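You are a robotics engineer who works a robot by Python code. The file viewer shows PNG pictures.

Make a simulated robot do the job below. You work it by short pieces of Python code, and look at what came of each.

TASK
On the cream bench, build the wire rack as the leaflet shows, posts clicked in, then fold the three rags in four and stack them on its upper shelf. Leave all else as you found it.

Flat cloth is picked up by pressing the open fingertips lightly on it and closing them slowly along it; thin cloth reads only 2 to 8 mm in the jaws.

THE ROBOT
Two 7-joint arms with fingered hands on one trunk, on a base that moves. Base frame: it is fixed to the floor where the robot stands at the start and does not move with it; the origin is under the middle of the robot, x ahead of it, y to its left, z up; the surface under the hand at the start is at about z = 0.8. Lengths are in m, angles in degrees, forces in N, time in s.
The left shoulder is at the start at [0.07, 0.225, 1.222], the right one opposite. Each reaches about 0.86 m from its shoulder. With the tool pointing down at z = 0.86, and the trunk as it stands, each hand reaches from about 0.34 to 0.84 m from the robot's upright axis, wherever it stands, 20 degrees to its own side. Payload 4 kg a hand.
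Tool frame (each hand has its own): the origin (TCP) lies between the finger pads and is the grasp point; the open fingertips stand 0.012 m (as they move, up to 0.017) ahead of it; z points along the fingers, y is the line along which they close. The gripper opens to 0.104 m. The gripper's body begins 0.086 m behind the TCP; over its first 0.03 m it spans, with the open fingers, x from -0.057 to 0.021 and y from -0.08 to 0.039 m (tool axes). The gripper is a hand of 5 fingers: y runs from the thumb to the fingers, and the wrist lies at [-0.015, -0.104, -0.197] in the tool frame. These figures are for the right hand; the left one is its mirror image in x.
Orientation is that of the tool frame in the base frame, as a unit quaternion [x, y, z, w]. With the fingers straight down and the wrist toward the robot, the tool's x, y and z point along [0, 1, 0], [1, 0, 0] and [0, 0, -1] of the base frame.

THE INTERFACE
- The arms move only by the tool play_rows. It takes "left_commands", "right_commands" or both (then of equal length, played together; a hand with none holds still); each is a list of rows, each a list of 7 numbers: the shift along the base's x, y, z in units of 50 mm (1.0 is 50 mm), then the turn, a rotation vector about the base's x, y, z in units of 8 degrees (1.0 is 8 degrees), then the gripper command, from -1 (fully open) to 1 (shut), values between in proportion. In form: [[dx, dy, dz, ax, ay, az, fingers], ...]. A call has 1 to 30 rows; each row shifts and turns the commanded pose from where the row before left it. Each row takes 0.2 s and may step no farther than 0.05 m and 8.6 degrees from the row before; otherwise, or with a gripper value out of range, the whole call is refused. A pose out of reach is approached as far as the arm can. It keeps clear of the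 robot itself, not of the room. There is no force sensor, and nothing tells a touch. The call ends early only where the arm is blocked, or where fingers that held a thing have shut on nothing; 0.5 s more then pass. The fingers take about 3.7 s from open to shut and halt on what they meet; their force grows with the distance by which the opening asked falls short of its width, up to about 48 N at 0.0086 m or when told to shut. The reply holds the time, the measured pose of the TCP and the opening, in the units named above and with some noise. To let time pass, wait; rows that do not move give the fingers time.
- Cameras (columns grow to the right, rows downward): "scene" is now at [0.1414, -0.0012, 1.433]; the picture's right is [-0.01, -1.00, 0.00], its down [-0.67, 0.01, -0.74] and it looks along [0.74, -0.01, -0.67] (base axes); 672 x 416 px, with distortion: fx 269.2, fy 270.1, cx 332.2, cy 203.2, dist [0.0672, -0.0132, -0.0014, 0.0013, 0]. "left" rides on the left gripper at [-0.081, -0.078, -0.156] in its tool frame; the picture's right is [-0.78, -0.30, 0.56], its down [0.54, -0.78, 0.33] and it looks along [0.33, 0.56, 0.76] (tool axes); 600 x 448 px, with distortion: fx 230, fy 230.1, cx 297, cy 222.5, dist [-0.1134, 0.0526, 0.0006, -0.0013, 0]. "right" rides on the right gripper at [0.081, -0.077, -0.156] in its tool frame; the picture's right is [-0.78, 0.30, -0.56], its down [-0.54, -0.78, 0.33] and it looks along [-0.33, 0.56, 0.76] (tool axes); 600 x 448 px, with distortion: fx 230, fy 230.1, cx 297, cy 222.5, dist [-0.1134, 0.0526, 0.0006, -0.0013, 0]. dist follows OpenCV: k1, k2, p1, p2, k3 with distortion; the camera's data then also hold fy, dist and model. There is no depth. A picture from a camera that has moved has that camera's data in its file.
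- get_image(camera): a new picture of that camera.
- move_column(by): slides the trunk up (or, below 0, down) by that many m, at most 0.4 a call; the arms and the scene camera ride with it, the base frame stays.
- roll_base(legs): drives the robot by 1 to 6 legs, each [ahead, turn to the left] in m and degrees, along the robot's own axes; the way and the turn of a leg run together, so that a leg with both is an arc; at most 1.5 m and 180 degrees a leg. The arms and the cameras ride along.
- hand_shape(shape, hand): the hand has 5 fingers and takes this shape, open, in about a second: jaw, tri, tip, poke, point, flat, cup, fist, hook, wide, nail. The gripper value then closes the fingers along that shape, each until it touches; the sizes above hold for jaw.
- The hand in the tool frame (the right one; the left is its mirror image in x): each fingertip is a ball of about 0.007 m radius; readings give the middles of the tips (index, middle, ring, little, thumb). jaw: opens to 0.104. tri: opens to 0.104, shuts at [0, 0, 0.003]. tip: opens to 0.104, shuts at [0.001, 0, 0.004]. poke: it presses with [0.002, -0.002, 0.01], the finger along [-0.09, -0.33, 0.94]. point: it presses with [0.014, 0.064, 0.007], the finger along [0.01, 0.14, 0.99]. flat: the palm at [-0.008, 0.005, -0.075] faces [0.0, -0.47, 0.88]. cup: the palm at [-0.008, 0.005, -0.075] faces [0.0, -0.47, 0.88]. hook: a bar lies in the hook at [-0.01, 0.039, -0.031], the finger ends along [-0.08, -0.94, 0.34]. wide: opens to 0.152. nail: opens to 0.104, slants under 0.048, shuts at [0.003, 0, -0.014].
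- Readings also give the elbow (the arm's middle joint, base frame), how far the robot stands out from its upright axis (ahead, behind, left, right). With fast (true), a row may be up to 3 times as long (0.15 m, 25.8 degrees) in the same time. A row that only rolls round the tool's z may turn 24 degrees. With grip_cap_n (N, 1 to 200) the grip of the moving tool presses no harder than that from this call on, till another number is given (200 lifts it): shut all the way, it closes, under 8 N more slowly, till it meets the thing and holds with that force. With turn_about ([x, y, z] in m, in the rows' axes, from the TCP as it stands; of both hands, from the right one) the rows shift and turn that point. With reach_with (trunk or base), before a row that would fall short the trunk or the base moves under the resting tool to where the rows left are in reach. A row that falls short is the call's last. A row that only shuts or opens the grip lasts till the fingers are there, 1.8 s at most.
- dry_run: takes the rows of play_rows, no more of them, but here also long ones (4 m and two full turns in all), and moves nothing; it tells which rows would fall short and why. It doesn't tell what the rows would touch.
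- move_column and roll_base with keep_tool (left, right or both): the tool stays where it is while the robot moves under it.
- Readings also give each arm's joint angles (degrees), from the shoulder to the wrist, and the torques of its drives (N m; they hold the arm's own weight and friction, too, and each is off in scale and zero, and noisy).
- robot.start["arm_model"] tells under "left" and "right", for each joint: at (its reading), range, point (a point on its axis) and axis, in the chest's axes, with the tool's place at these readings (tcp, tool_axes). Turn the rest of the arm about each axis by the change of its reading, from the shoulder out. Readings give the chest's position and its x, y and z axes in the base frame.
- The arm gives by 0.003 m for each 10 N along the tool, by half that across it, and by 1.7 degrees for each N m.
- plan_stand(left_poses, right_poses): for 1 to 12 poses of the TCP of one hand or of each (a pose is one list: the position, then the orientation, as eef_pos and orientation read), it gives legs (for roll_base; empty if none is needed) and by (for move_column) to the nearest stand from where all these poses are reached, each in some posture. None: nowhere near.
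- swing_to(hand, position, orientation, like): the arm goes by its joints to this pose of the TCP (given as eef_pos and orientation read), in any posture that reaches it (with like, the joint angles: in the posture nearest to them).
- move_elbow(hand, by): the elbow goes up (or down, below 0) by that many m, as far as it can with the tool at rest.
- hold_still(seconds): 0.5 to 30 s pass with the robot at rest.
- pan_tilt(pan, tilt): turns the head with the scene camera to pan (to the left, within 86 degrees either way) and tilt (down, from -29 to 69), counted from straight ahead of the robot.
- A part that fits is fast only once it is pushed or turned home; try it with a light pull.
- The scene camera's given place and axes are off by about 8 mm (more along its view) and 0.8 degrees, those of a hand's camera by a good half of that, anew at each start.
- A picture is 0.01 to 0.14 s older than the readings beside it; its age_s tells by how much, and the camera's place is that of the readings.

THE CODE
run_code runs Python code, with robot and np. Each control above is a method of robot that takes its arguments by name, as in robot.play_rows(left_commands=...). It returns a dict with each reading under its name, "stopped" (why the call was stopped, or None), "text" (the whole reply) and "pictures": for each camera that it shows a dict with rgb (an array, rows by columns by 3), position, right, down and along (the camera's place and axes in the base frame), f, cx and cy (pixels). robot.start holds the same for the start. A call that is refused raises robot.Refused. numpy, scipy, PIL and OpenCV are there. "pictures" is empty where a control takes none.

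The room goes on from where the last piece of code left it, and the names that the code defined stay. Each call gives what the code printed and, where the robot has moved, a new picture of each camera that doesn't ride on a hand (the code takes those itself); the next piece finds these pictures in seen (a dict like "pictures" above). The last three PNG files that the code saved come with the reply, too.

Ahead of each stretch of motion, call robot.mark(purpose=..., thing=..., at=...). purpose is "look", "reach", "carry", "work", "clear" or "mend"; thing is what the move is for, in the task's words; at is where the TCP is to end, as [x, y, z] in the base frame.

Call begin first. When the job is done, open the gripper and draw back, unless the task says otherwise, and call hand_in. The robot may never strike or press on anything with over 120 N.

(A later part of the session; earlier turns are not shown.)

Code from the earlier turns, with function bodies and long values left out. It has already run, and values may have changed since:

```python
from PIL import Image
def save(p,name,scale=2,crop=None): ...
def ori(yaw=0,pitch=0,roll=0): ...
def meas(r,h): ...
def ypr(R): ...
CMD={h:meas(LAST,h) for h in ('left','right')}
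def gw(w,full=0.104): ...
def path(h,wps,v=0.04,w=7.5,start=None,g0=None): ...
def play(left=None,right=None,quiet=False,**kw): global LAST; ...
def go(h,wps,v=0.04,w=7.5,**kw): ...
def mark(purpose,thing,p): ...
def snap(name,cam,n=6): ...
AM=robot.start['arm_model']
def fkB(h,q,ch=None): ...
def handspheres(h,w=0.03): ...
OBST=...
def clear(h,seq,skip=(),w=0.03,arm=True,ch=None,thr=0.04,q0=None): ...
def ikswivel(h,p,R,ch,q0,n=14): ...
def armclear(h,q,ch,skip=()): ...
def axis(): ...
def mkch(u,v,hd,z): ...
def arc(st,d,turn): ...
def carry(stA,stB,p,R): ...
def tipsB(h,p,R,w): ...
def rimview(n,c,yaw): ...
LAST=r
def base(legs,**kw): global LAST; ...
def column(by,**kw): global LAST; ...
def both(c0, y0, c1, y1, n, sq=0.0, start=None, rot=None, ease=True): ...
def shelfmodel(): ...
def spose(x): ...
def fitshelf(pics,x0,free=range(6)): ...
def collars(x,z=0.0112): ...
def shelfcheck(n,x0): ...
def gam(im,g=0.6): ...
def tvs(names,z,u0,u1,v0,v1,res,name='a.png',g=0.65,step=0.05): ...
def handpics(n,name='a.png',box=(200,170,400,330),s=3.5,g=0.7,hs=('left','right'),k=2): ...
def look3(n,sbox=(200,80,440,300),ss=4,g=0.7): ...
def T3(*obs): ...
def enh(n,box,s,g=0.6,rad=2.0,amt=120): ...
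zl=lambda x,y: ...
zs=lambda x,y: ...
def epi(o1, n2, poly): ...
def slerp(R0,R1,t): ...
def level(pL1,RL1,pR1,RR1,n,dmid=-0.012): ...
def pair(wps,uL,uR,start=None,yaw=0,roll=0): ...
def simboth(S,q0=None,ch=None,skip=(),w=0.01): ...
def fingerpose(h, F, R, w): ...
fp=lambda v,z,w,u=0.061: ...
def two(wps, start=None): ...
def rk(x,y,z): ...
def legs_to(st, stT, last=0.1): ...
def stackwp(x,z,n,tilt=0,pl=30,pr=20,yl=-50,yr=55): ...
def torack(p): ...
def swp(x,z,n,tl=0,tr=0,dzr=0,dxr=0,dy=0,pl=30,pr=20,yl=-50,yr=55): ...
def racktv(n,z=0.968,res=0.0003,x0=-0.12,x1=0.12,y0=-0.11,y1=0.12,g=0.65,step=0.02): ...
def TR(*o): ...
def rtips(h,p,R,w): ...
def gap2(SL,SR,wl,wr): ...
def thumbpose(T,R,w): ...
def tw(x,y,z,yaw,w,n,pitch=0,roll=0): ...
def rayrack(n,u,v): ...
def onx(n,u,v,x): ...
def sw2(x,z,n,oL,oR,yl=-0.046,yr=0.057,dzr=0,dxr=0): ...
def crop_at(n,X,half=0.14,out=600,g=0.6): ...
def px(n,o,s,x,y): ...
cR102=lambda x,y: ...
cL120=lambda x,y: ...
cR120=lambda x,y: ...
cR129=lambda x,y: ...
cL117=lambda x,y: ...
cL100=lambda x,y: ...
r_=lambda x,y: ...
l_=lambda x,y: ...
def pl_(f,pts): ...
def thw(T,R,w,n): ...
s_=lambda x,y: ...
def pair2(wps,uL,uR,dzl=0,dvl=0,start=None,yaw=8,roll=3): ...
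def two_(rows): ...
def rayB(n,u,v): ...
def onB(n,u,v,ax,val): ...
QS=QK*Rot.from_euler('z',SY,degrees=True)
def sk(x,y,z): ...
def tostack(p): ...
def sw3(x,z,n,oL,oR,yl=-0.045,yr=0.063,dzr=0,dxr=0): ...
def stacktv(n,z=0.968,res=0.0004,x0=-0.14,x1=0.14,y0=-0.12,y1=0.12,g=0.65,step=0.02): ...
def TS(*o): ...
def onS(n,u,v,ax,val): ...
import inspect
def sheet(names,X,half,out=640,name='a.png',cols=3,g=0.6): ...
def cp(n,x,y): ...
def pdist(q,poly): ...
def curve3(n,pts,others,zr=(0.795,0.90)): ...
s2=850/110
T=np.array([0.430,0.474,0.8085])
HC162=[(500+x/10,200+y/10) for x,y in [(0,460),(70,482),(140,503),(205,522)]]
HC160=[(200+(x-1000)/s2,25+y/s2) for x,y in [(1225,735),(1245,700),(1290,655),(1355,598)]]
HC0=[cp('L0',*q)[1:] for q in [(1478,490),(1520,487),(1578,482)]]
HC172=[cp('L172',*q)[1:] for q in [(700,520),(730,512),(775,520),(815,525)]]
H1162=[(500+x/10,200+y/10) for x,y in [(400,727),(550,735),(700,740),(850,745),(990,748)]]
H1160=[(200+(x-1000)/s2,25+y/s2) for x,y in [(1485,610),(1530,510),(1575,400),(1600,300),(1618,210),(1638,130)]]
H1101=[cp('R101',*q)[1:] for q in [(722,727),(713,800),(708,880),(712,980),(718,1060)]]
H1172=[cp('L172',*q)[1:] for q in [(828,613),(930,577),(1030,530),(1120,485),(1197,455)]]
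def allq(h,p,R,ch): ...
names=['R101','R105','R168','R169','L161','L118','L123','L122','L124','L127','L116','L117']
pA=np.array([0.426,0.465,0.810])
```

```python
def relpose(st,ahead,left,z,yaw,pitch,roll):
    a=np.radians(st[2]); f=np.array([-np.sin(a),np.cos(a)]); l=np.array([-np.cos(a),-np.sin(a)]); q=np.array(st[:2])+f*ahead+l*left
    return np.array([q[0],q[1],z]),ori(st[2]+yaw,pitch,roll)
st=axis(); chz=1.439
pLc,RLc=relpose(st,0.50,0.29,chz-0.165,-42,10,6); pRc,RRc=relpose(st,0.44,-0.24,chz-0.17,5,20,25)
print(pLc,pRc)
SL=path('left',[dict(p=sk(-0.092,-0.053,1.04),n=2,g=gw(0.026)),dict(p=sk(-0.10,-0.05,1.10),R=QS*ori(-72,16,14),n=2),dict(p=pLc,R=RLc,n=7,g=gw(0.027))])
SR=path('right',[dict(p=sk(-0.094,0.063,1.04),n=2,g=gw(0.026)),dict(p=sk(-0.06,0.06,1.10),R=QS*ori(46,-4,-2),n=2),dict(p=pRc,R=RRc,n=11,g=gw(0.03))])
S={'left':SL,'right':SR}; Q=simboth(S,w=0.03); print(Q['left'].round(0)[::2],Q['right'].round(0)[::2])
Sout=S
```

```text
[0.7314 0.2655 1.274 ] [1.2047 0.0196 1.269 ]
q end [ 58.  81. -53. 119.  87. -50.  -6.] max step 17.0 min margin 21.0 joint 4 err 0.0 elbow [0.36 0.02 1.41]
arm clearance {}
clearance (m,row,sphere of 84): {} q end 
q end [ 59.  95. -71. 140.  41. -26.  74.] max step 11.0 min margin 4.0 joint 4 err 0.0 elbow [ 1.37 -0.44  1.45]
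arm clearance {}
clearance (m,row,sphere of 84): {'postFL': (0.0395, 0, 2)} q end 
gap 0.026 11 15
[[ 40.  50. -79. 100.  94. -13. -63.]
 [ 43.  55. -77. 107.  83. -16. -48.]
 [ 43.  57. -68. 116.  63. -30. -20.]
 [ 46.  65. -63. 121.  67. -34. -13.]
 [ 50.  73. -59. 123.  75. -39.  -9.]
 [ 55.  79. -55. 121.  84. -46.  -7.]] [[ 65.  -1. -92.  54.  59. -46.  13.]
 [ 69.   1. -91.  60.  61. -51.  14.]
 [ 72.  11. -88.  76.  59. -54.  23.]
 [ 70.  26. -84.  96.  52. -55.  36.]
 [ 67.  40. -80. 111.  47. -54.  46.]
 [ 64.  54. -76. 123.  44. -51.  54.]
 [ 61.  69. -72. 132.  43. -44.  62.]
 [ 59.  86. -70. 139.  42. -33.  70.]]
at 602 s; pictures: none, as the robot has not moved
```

```python
pLc,RLc=relpose(st,0.54,0.27,chz-0.20,-44,8,6); pRc,RRc=relpose(st,0.52,-0.24,chz-0.20,8,20,20)
SL=path('left',[dict(p=sk(-0.092,-0.053,1.04),n=2,g=gw(0.026)),dict(p=sk(-0.10,-0.05,1.10),R=QS*ori(-72,16,14),n=2),dict(p=pLc,R=RLc,n=8,g=gw(0.027))])
SR=path('right',[dict(p=sk(-0.094,0.063,1.04),n=2,g=gw(0.026)),dict(p=sk(-0.06,0.06,1.10),R=QS*ori(46,-4,-2),n=2),dict(p=pRc,R=RRc,n=8,g=gw(0.03))])
S={'left':SL,'right':SR}; Q=simboth(S,w=0.03); Sout=S
mark('clear','teal rag',pLc)
play(left=SL[:4],right=SR[:4])
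look3(194)
Image.fromarray(np.hstack([stacktv('S194',0.975,res=0.00045),stacktv('L194',0.975,res=0.00045),stacktv('R194',0.98,res=0.00045)])).save('a.png')
```

```text
q end [ 59.  70. -56. 111.  82. -52.  -8.] max step 17.0 min margin 26.0 joint 4 err 0.0 elbow [0.4  0.06 1.38]
arm clearance {}
clearance (m,row,sphere of 84): {} q end 
q end [ 59.  80. -70. 125.  46. -30.  62.] max step 10.0 min margin 19.0 joint 4 err 0.0 elbow [ 1.39 -0.37  1.41]
arm clearance {}
clearance (m,row,sphere of 84): {'postFL': (0.0395, 0, 2)} q end 
gap 0.026 12 13
t 603.8 stopped None
  left p [0.8923 0.1775 1.1009] err mm [ 0.2 -1.1  0.9] ypr [-92.9  16.1  14.2] w 0.0243 q [45.5, 57.6, -71.2, 116.6, 62.8, -27.9, -19.1]
  right p [0.9682 0.2674 1.1008] err mm [ 0.3 -0.4  0.8] ypr [25.1 -3.7 -2.1] w 0.0255 q [72.1, 11.8, -87.7, 76.9, 58.1, -54.3, 24.2]
at 604 s; pictures: scene, l.png, r.png, a.png
```

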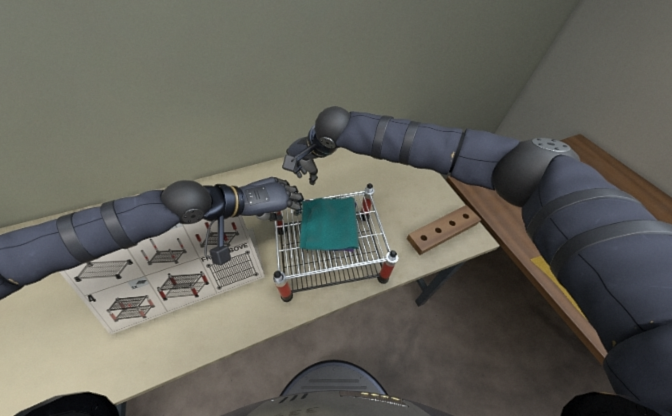

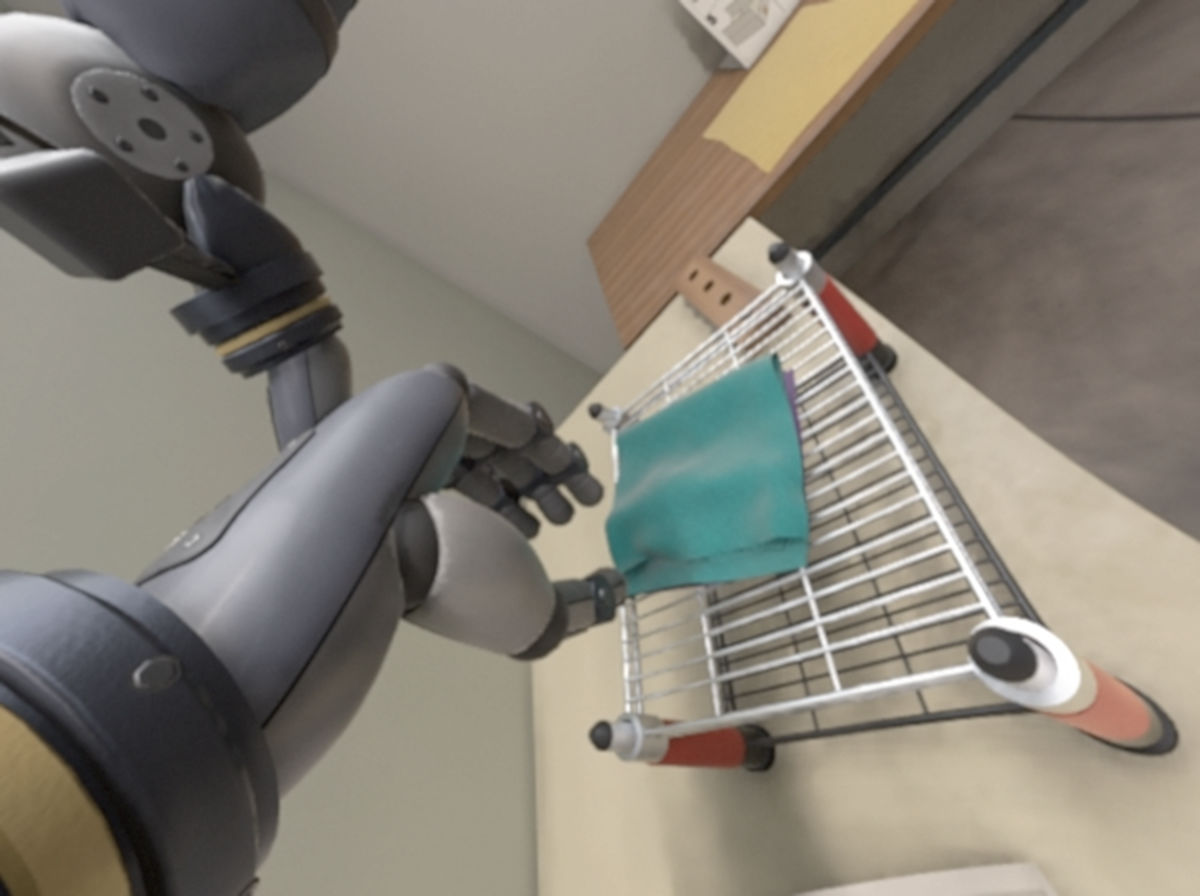

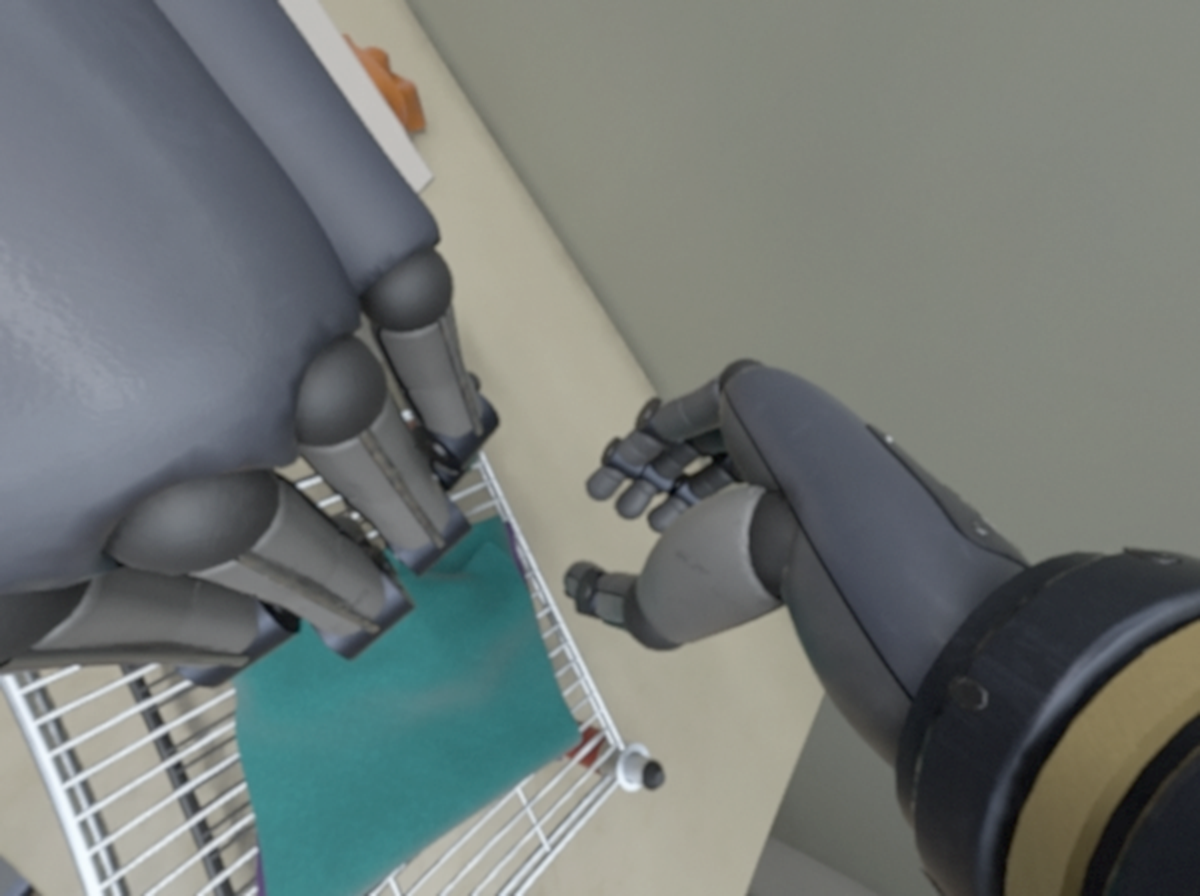

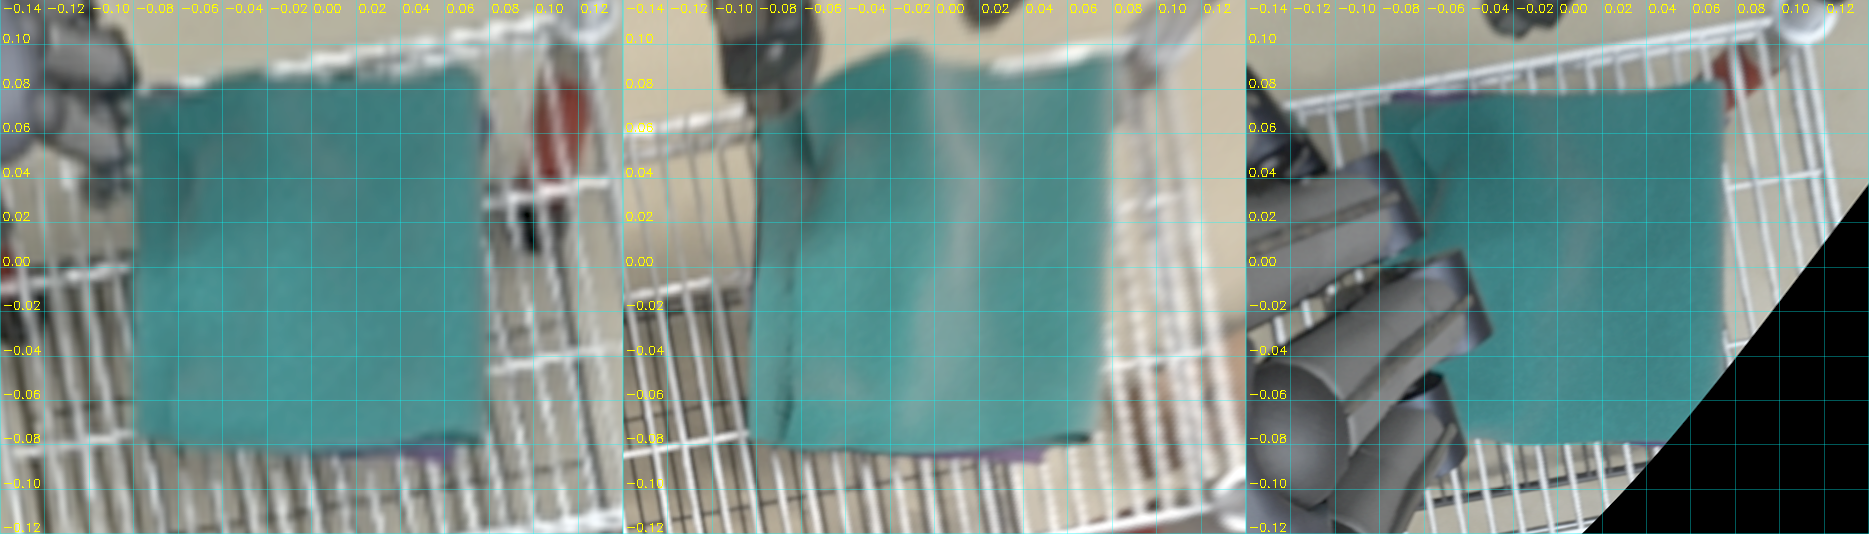

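```python
Image.fromarray(np.hstack([enh('L194',(295,170,415,305),7,0.7),enh('R194',(190,245,310,380),7,0.55)])).save('a.png')
```

```text
at 604 s; pictures: a.png
```

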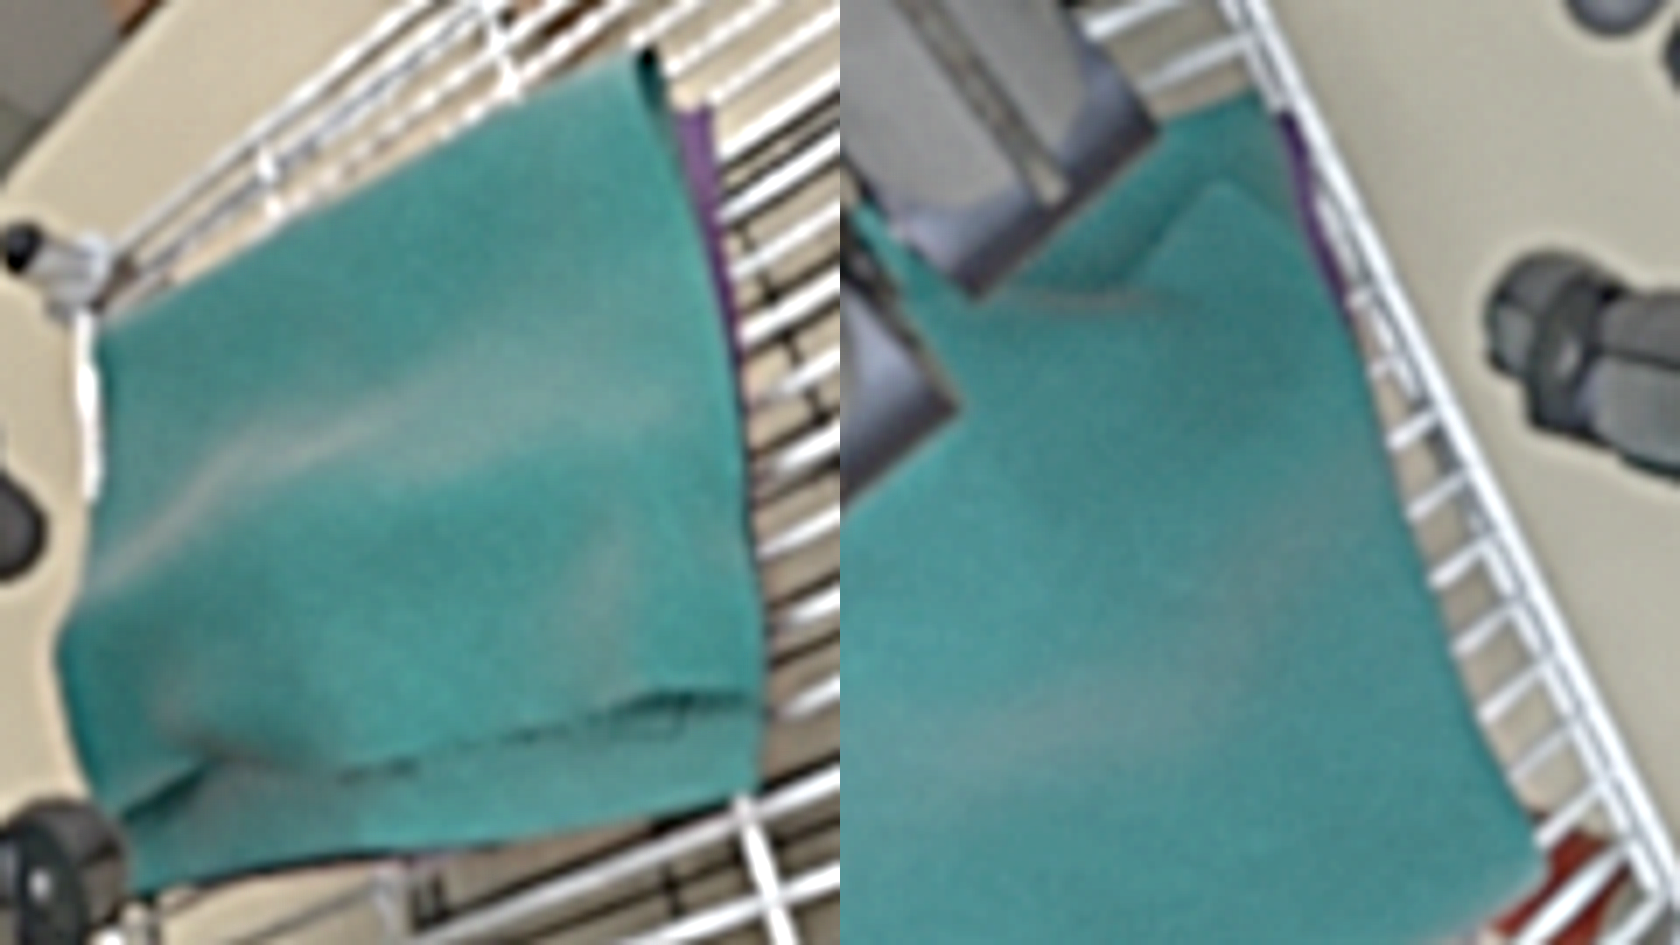

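```python
from scipy.optimize import fsolve
stT=(0.26,-0.225,-30)
st=axis()
def end3(a):
    s=arc(st,0,a[0]); s=arc(s,a[1],0); return arc(s,0,stT[2]-s[2])
a=fsolve(lambda a:np.array(end3(a)[:2])-stT[:2],[-75,-0.55]); legs=[[0,float(a[0])],[float(a[1]),0],[0,float(stT[2]-st[2]-a[0])]]; print(legs)
play(left=Sout['left'][4:],right=Sout['right'][4:])
pq,Rq=carry((*st,1.439),(*stT,1.297),*CMD['left']); print(pq,ypr(Rq))
mark('reach','orange rag',pq)
base(legs); print(axis())
```

```text
[[0, -77.10949166853652], [-0.5686023072942635, 0], [0, 68.10949166853652]]
t 606.7 stopped None
  left p [0.7639 0.2942 1.2404] err mm [-0.5 -1.5  1.4] ypr [-65.2   8.3   6. ] w 0.0251 q [60.9, 71.3, -58.8, 111.7, 83.0, -50.8, -8.5]
  right p [1.2337 0.0924 1.239 ] err mm [ 0.4 -1.9  0. ] ypr [-13.5  20.   20.2] w 0.0296 q [57.5, 80.1, -68.4, 126.1, 45.0, -30.7, 62.5]
[0.2962 0.3777 1.097 ] [-74.   8.   6.]
t 616.6 stopped None
left B [0.3391 0.3871 1.2405] w 0.0251 q [61.9, 71.5, -60.1, 111.6, 83.2, -50.3, -8.5] elb [-0.0733  0.2313  1.391 ]
right B [0.7556 0.0903 1.2394] w 0.0296 q [57.4, 80.0, -68.3, 126.0, 44.9, -30.7, 62.5] elb [ 0.8066 -0.3952  1.405 ]
base [ 0.2738 -0.2134] hd -33.099999999999994 chest z 1.4395
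(np.float64(0.2737961834701227), np.float64(-0.2134072630375895), np.float64(-33.099999999999994))
at 617 s; pictures: scene
```

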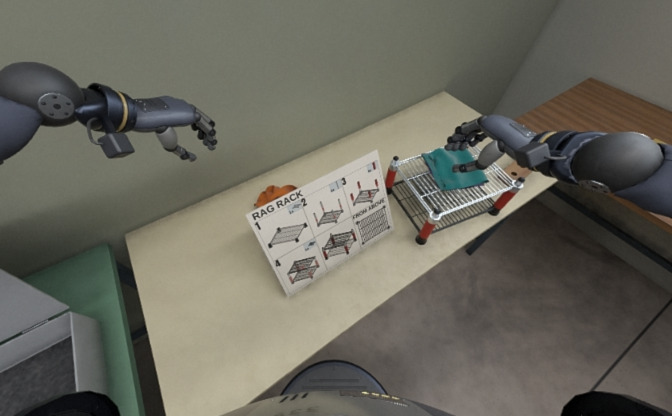

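```python
snap('L195','left',3)
for h in CMD:
    p,R=CMD[h]; clear(h,[(p-[0,0,d],R,0) for d in np.linspace(0,0.142,8)],arm=False,thr=0.1)
column(-0.142)
snap('L196','left',3); snap('S196','scene',3)
sheet(['L195','L196'],[0.44,0.47,0.81],0.13,out=800,cols=2)
```

```text
clearance (m,row,sphere of 84): {'leaflet': (0.0622, 7, 0)} q end 
clearance (m,row,sphere of 84): {} q end 
t 619.0 stopped None
left B [0.3395 0.3872 1.0994] w 0.0251 q [61.9, 71.4, -59.9, 111.6, 83.3, -50.5, -8.6] elb [-0.0727  0.2321  1.249 ]
right B [0.7558 0.0903 1.0981] w 0.0296 q [57.7, 79.9, -68.5, 126.0, 44.9, -30.8, 62.5] elb [ 0.8072 -0.3944  1.263 ]
base [ 0.2738 -0.2134] hd -33.099999999999994 chest z 1.2975
at 619 s; pictures: scene, a.png
```

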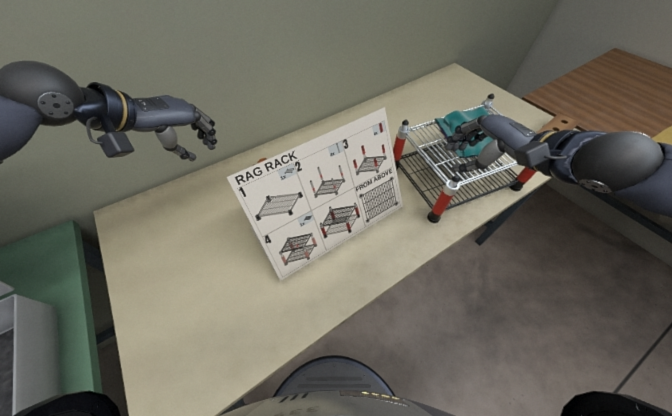

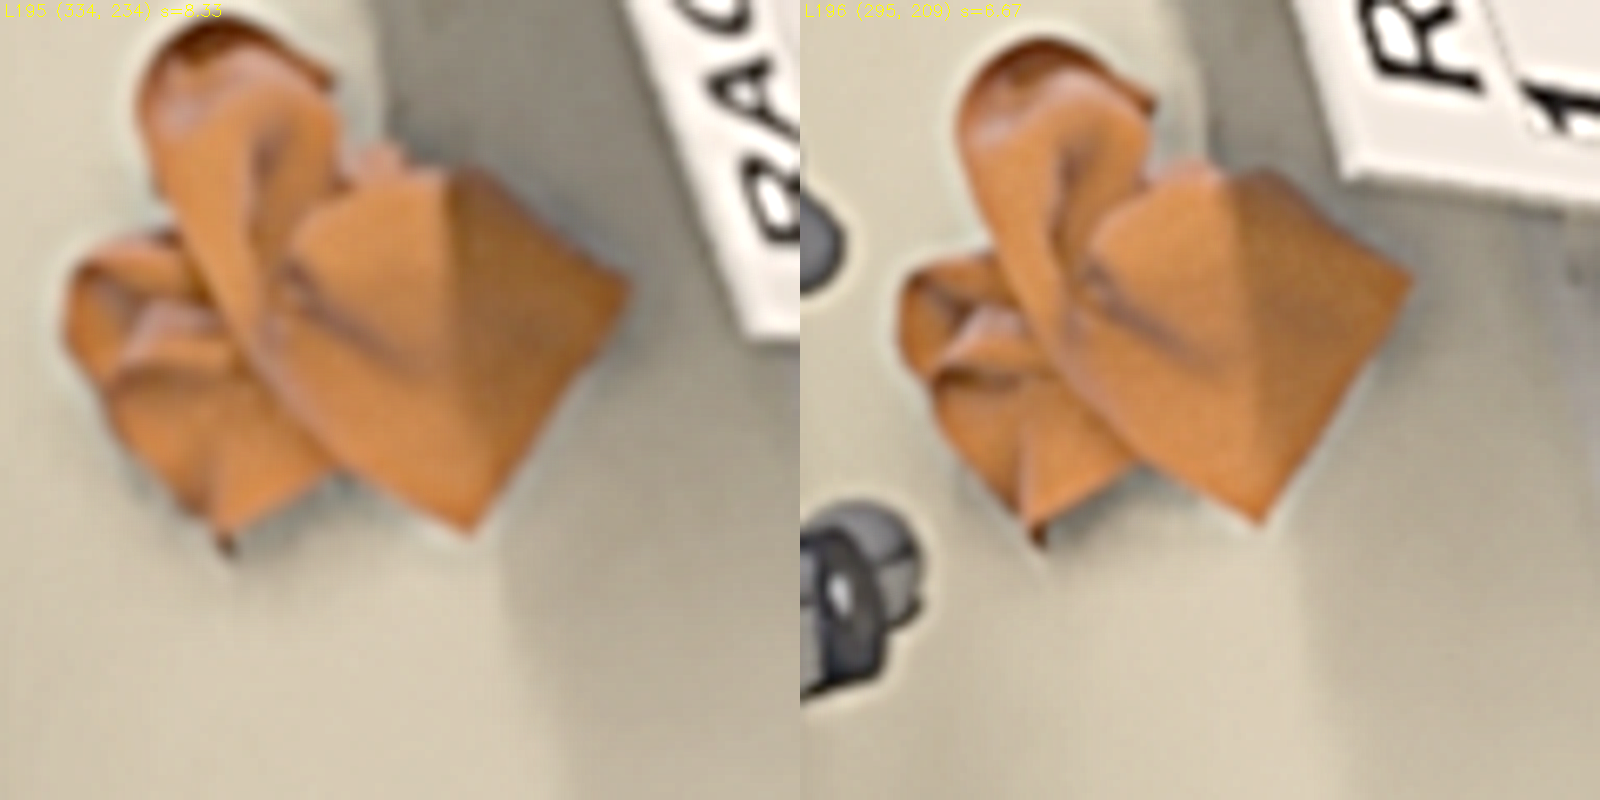

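```python
print(onB('L196',295+(1258-800)/6.67,209+525/6.67,2,0.801) if False else '')
RA=ori(-82,3,6)
SL=path('left',[dict(p=[0.372,0.452,0.965],R=ori(-81,5,6),n=5),dict(p=[0.412,0.463,0.865],R=RA,n=4)])
S2=path('left',[dict(p=[0.426,0.465,0.810],n=3)],start=SL[-1][:2])
Q=simboth({'left':SL+S2},w=0.027); print(Q['left'].round(0))
mark('reach','orange rag',[0.426,0.465,0.810])
```

```text
q end [ 49.  34. -66.  54.  90. -35. -51.] max step 6.0 min margin 37.0 joint 4 err 0.0 elbow [0.1  0.25 1.12]
arm clearance {}
clearance (m,row,sphere of 84): {'leaflet': (0.0263, 7, 79), 'bench': (-0.0021, 11, 68)} q end 
[[ 62.  71. -60. 112.  83. -50.  -9.]
 [ 60.  68. -61. 107.  82. -49. -12.]
 [ 59.  66. -63. 103.  82. -47. -15.]
 [ 58.  63. -64.  97.  83. -46. -20.]
 [ 56.  59. -64.  92.  84. -45. -24.]
 [ 55.  56. -65.  86.  85. -44. -30.]
 [ 54.  53. -66.  82.  85. -42. -31.]
 [ 53.  49. -66.  77.  85. -41. -34.]
 [ 53.  46. -67.  72.  85. -39. -37.]
 [ 52.  42. -67.  66.  86. -38. -40.]
 [ 51.  39. -67.  63.  87. -37. -43.]
 [ 50.  37. -66.  58.  89. -36. -47.]
 [ 49.  34. -66.  54.  90. -35. -51.]]
at 619 s; pictures: none, as the robot has not moved
```

```python
SL=path('left',[dict(p=[0.355,0.455,0.955],R=ori(-83,6,4),n=5),dict(p=[0.400,0.464,0.858],R=ori(-84,4,5),n=4)])
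S2=path('left',[dict(p=[0.426,0.465,0.810],R=ori(-84,3,5),n=3)],start=SL[-1][:2])
Q=simboth({'left':SL+S2},w=0.027)
play(left=SL)
pl=snap('L197','left',4); save(gam(pl['rgb'],0.7),'l.png',2)
Image.fromarray(enh('L197',(260,170,460,330),6,0.65)).save('a.png'); print(LAST['left_fingertips'])
```

```text
q end [ 49.  33. -65.  51.  94. -38. -57.] max step 7.0 min margin 37.0 joint 4 err 0.0 elbow [0.11 0.25 1.12]
arm clearance {}
clearance (m,row,sphere of 84): {'bench': (-0.0021, 11, 68)} q end 
t 621.8 stopped None
  left p [0.3989 0.4643 0.8589] err mm [-1.1  0.3  0.9] ypr [-84.2   4.3   5.1] w 0.0251 q [49.9, 42.5, -65.0, 64.5, 93.0, -39.2, -49.6]
[[-0.0062, 0.0195, 0.0036], [0.0117, 0.0199, 0.0035], [0.0279, 0.021, 0.0002], [0.0427, 0.0227, -0.0114], [-0.0003, -0.0214, 0.0034]]
at 622 s; pictures: scene, l.png, a.png
```

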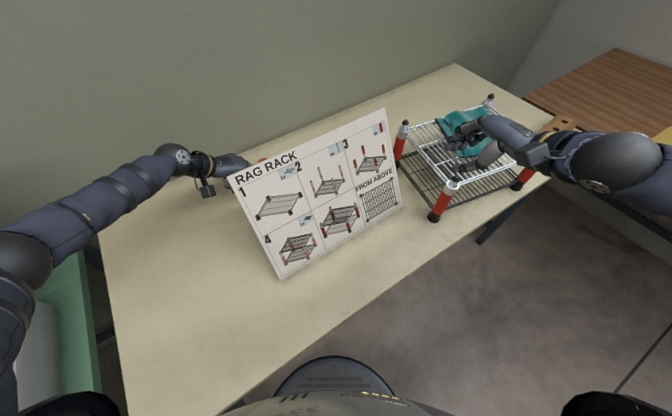

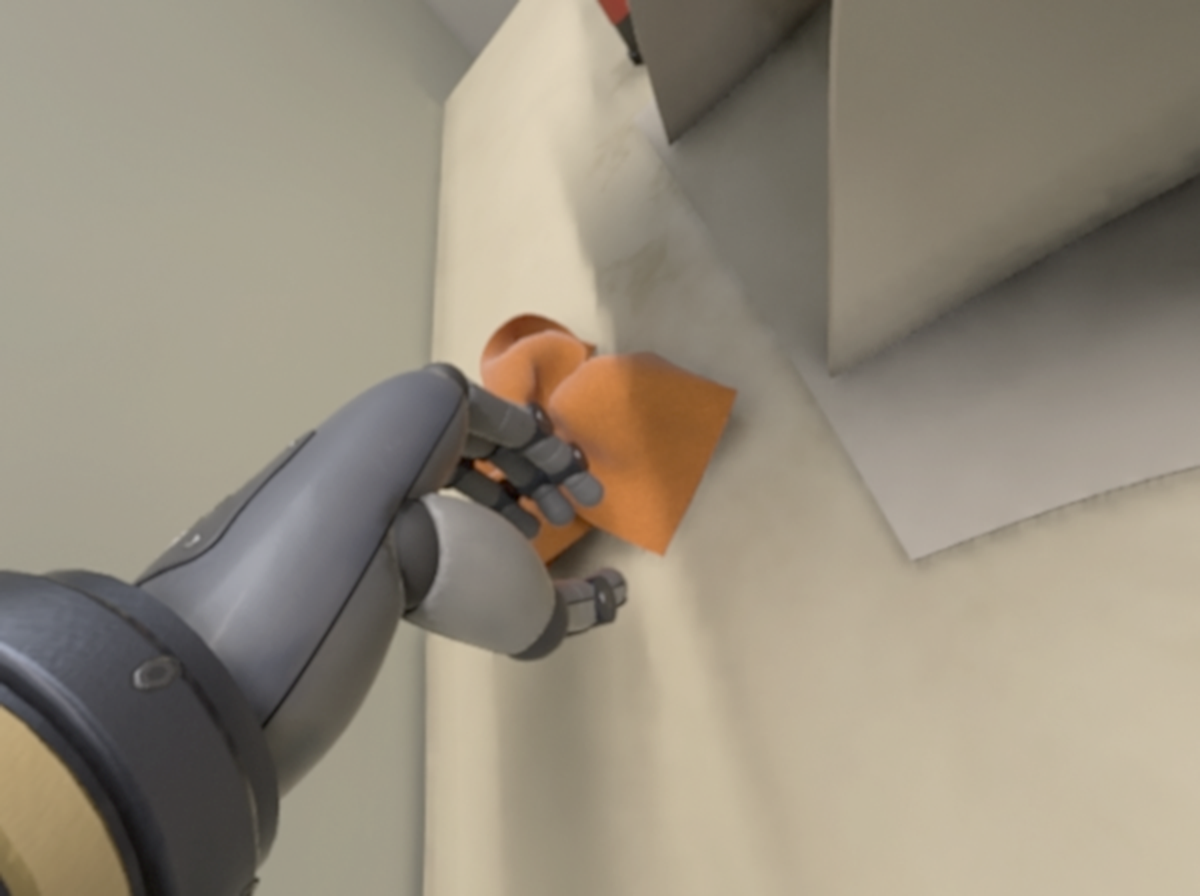

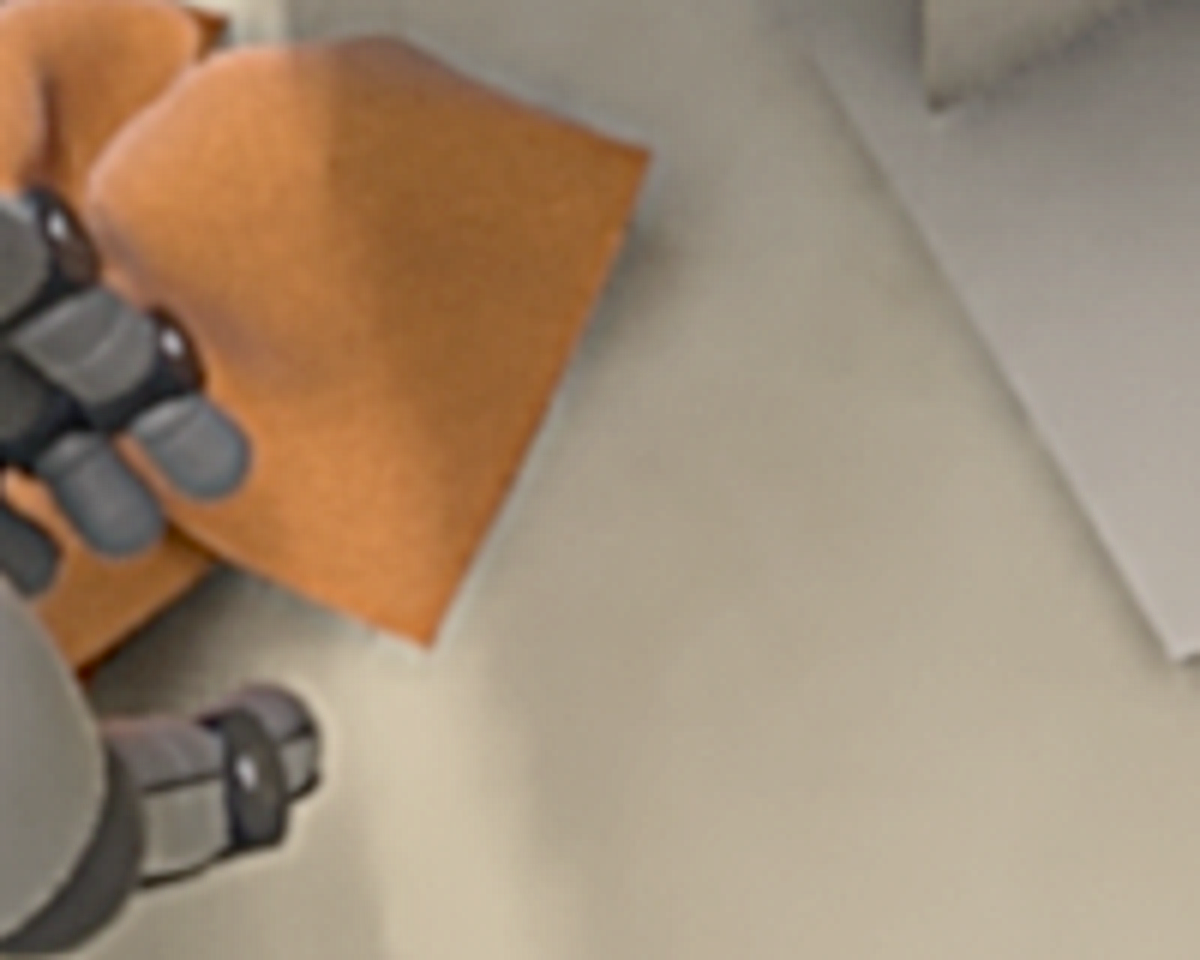

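```python
a197=('L197',260+429/6,170+648/6)
print(T3(a197,('L196',295+(1258-800)/6.67,209+526/6.67),cp('L160',1720,1090)))
o,d=rayB(*a197); print(o+d*(0.801-o[2])/d[2])
print('cross',T3(('L197',260+220/6,170+565/6),('L196',295+(1142-800)/6.67,209+463/6.67),('L160',200+360/s2,25+590/s2)))
tvs(['L196','L197'],0.803,0.37,0.52,0.39,0.55,0.0002,step=0.01)
```

```text
(array([0.4012, 0.4635, 0.8002]), [[-0.1, -0.4], [0.4, -0.1], [-0.4, 0.5]])
[0.4004 0.4632 0.801 ]
cross (array([0.4273, 0.493 , 0.8115]), [[0.6, -0.6], [0.3, -0.2], [-0.7, 0.7]])
at 622 s; pictures: a.png
```

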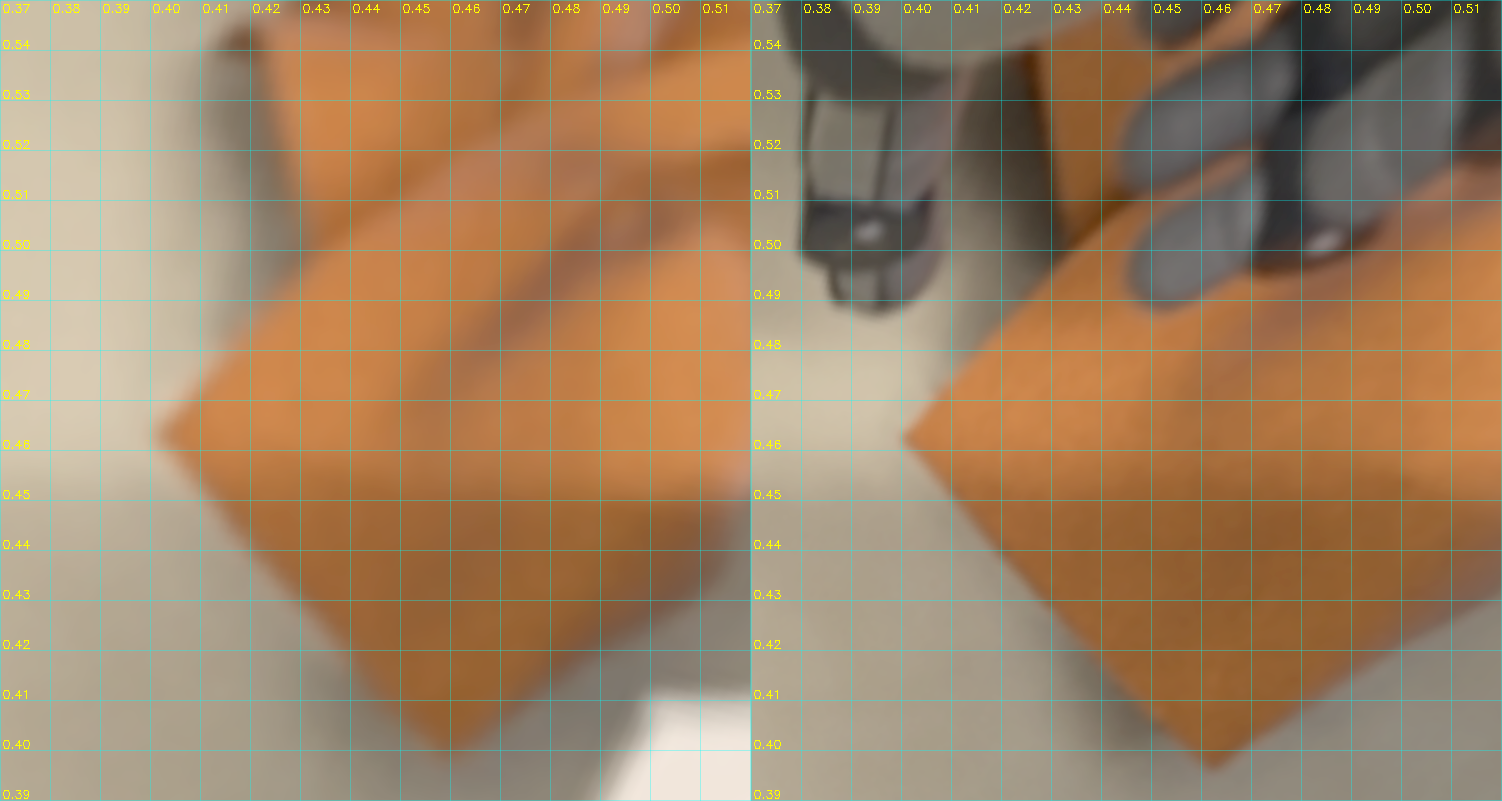

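```python
RA=ori(-83,2,5); Tt=np.array([0.4062,0.4628,0.8056])
p0=thumbpose(Tt,RA,0.027); print(p0,tipsB('left',p0,RA,0.027).round(4))
tq0=np.array(LAST['left_joint torques'])
go('left',[dict(p=p0+[-0.003,0,0.018],R=RA,n=2),dict(p=p0,n=3)])
print(np.array(LAST['left_joint torques'])-tq0, LAST['left_fingertips'])
pl=snap('L198','left',3)
Image.fromarray(enh('L198',(250,180,430,330),6,0.65)).save('a.png')
```

```text
[0.4275 0.4651 0.8093] [[0.4486 0.4621 0.8055]
 [0.4465 0.4789 0.807 ]
 [0.4454 0.4945 0.8124]
 [0.4062 0.4628 0.8056]]
t 623.2 stopped None
  left p [0.4269 0.4655 0.8138] err mm [-0.6  0.4  4.5] ypr [-83.    2.4   5.1] w 0.0255 q [49.7, 32.9, -65.0, 51.6, 91.9, -37.8, -53.4]
[-1.37 -2.58 -4.07 -0.79 -0.31 -0.16  0.13] [[-0.0062, 0.0195, 0.0036], [0.0117, 0.0199, 0.0035], [0.0279, 0.021, 0.0002], [0.0427, 0.0227, -0.0114], [0.0017, -0.0202, 0.003]]
at 623 s; pictures: scene, a.png
```

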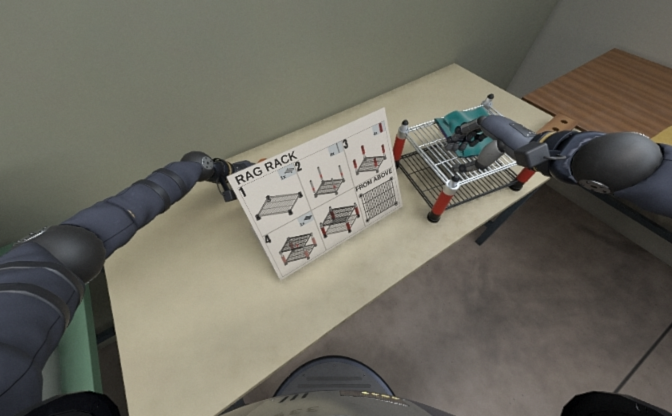

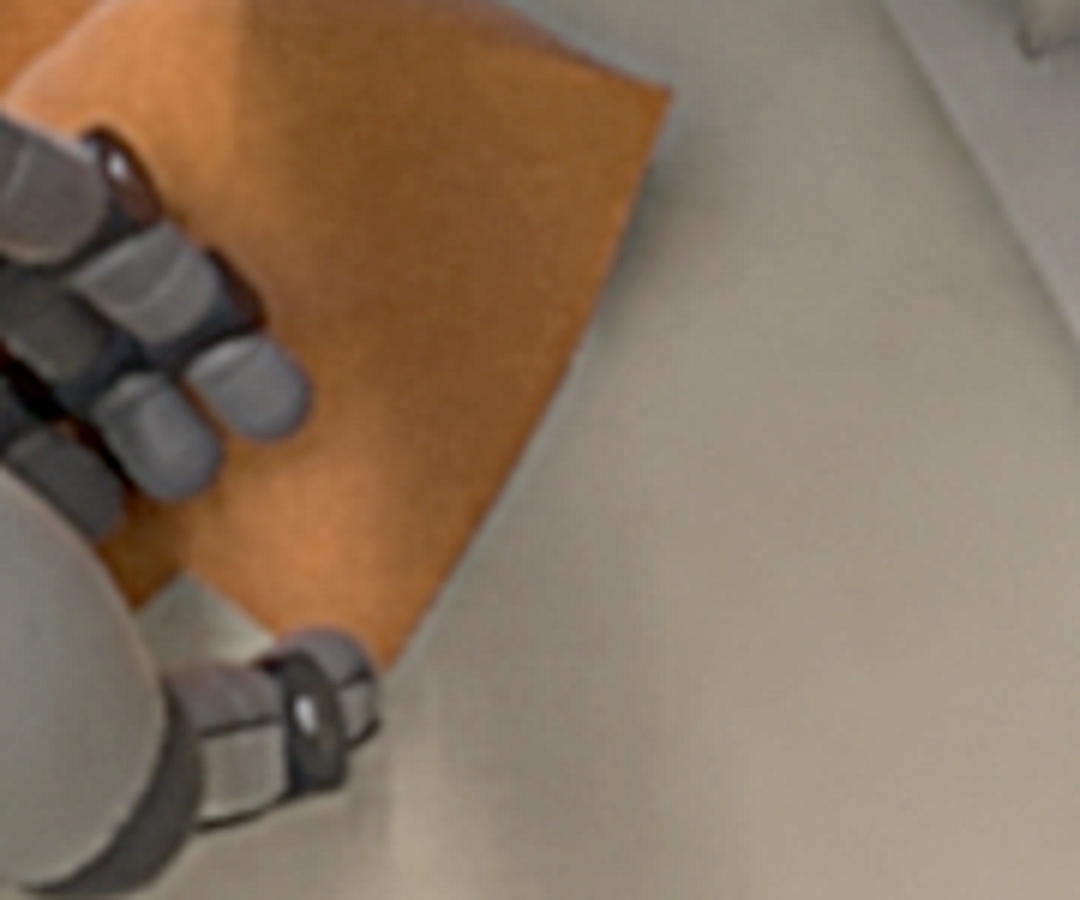

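```python
RA=ori(-83,0.7,5); Tt=np.array([0.4062,0.4628,0.8066])
mark('work','orange rag',thumbpose(Tt,RA,0.0))
go('left',[thw(Tt,RA,0.022,1),thw(Tt,RA,0.016,1)],grip_cap_n=20)
print(LAST['left_fingertips'])
pl=snap('L199','left',3)
Image.fromarray(enh('L199',(250,180,430,330),6,0.65)).save('a.png')
```

```text
t 624.1 stopped None
  left p [0.4212 0.4644 0.8111] err mm [-0.9 -0.1  1.3] ypr [-83.    1.    4.9] w 0.016 q [50.0, 33.5, -66.0, 52.4, 90.6, -38.4, -51.5]
[[-0.0059, 0.011, 0.0018], [0.0113, 0.0121, 0.0006], [0.0279, 0.0119, 0.0004], [0.043, 0.0156, -0.0117], [-0.0017, 0.0017, -0.0031]]
at 625 s; pictures: scene, a.png
```

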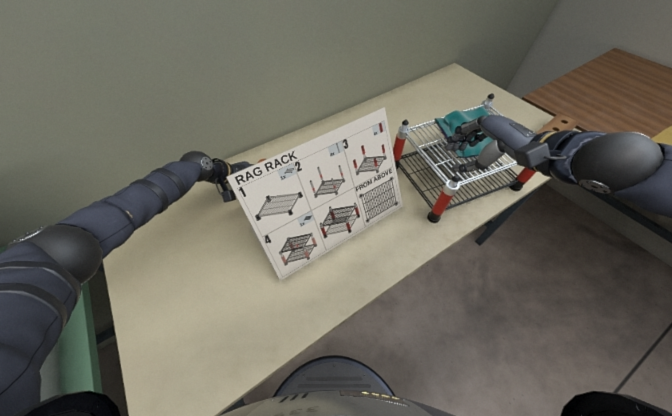

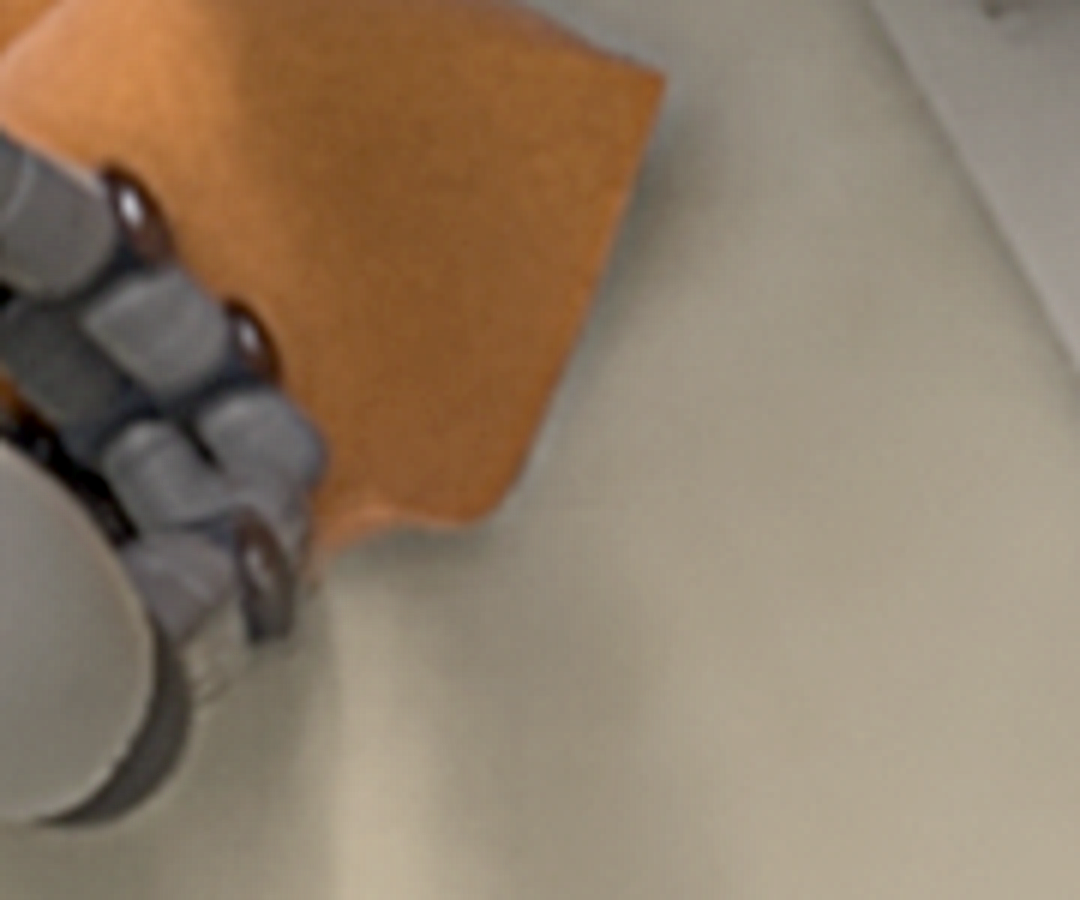

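```python
snap('L199','left',8)
Image.fromarray(np.hstack([enh('L199',(265,230,345,310),11,0.6,amt=80),enh('L198',(265,230,345,310),11,0.6,amt=80)])).save('a.png')
p,R=meas(LAST,'left'); print((p+R.apply(LAST['left_fingertips'])).round(4))
tvs(['L198','L199'],0.803,0.37,0.52,0.39,0.55,0.0002,step=0.01,name='b.png')
```

```text
[[0.4328 0.4601 0.809 ]
 [0.4318 0.4771 0.8117]
 [0.4295 0.4935 0.8133]
 [0.4313 0.5078 0.8267]
 [0.423  0.4626 0.8141]]
at 625 s; pictures: a.png, b.png
```

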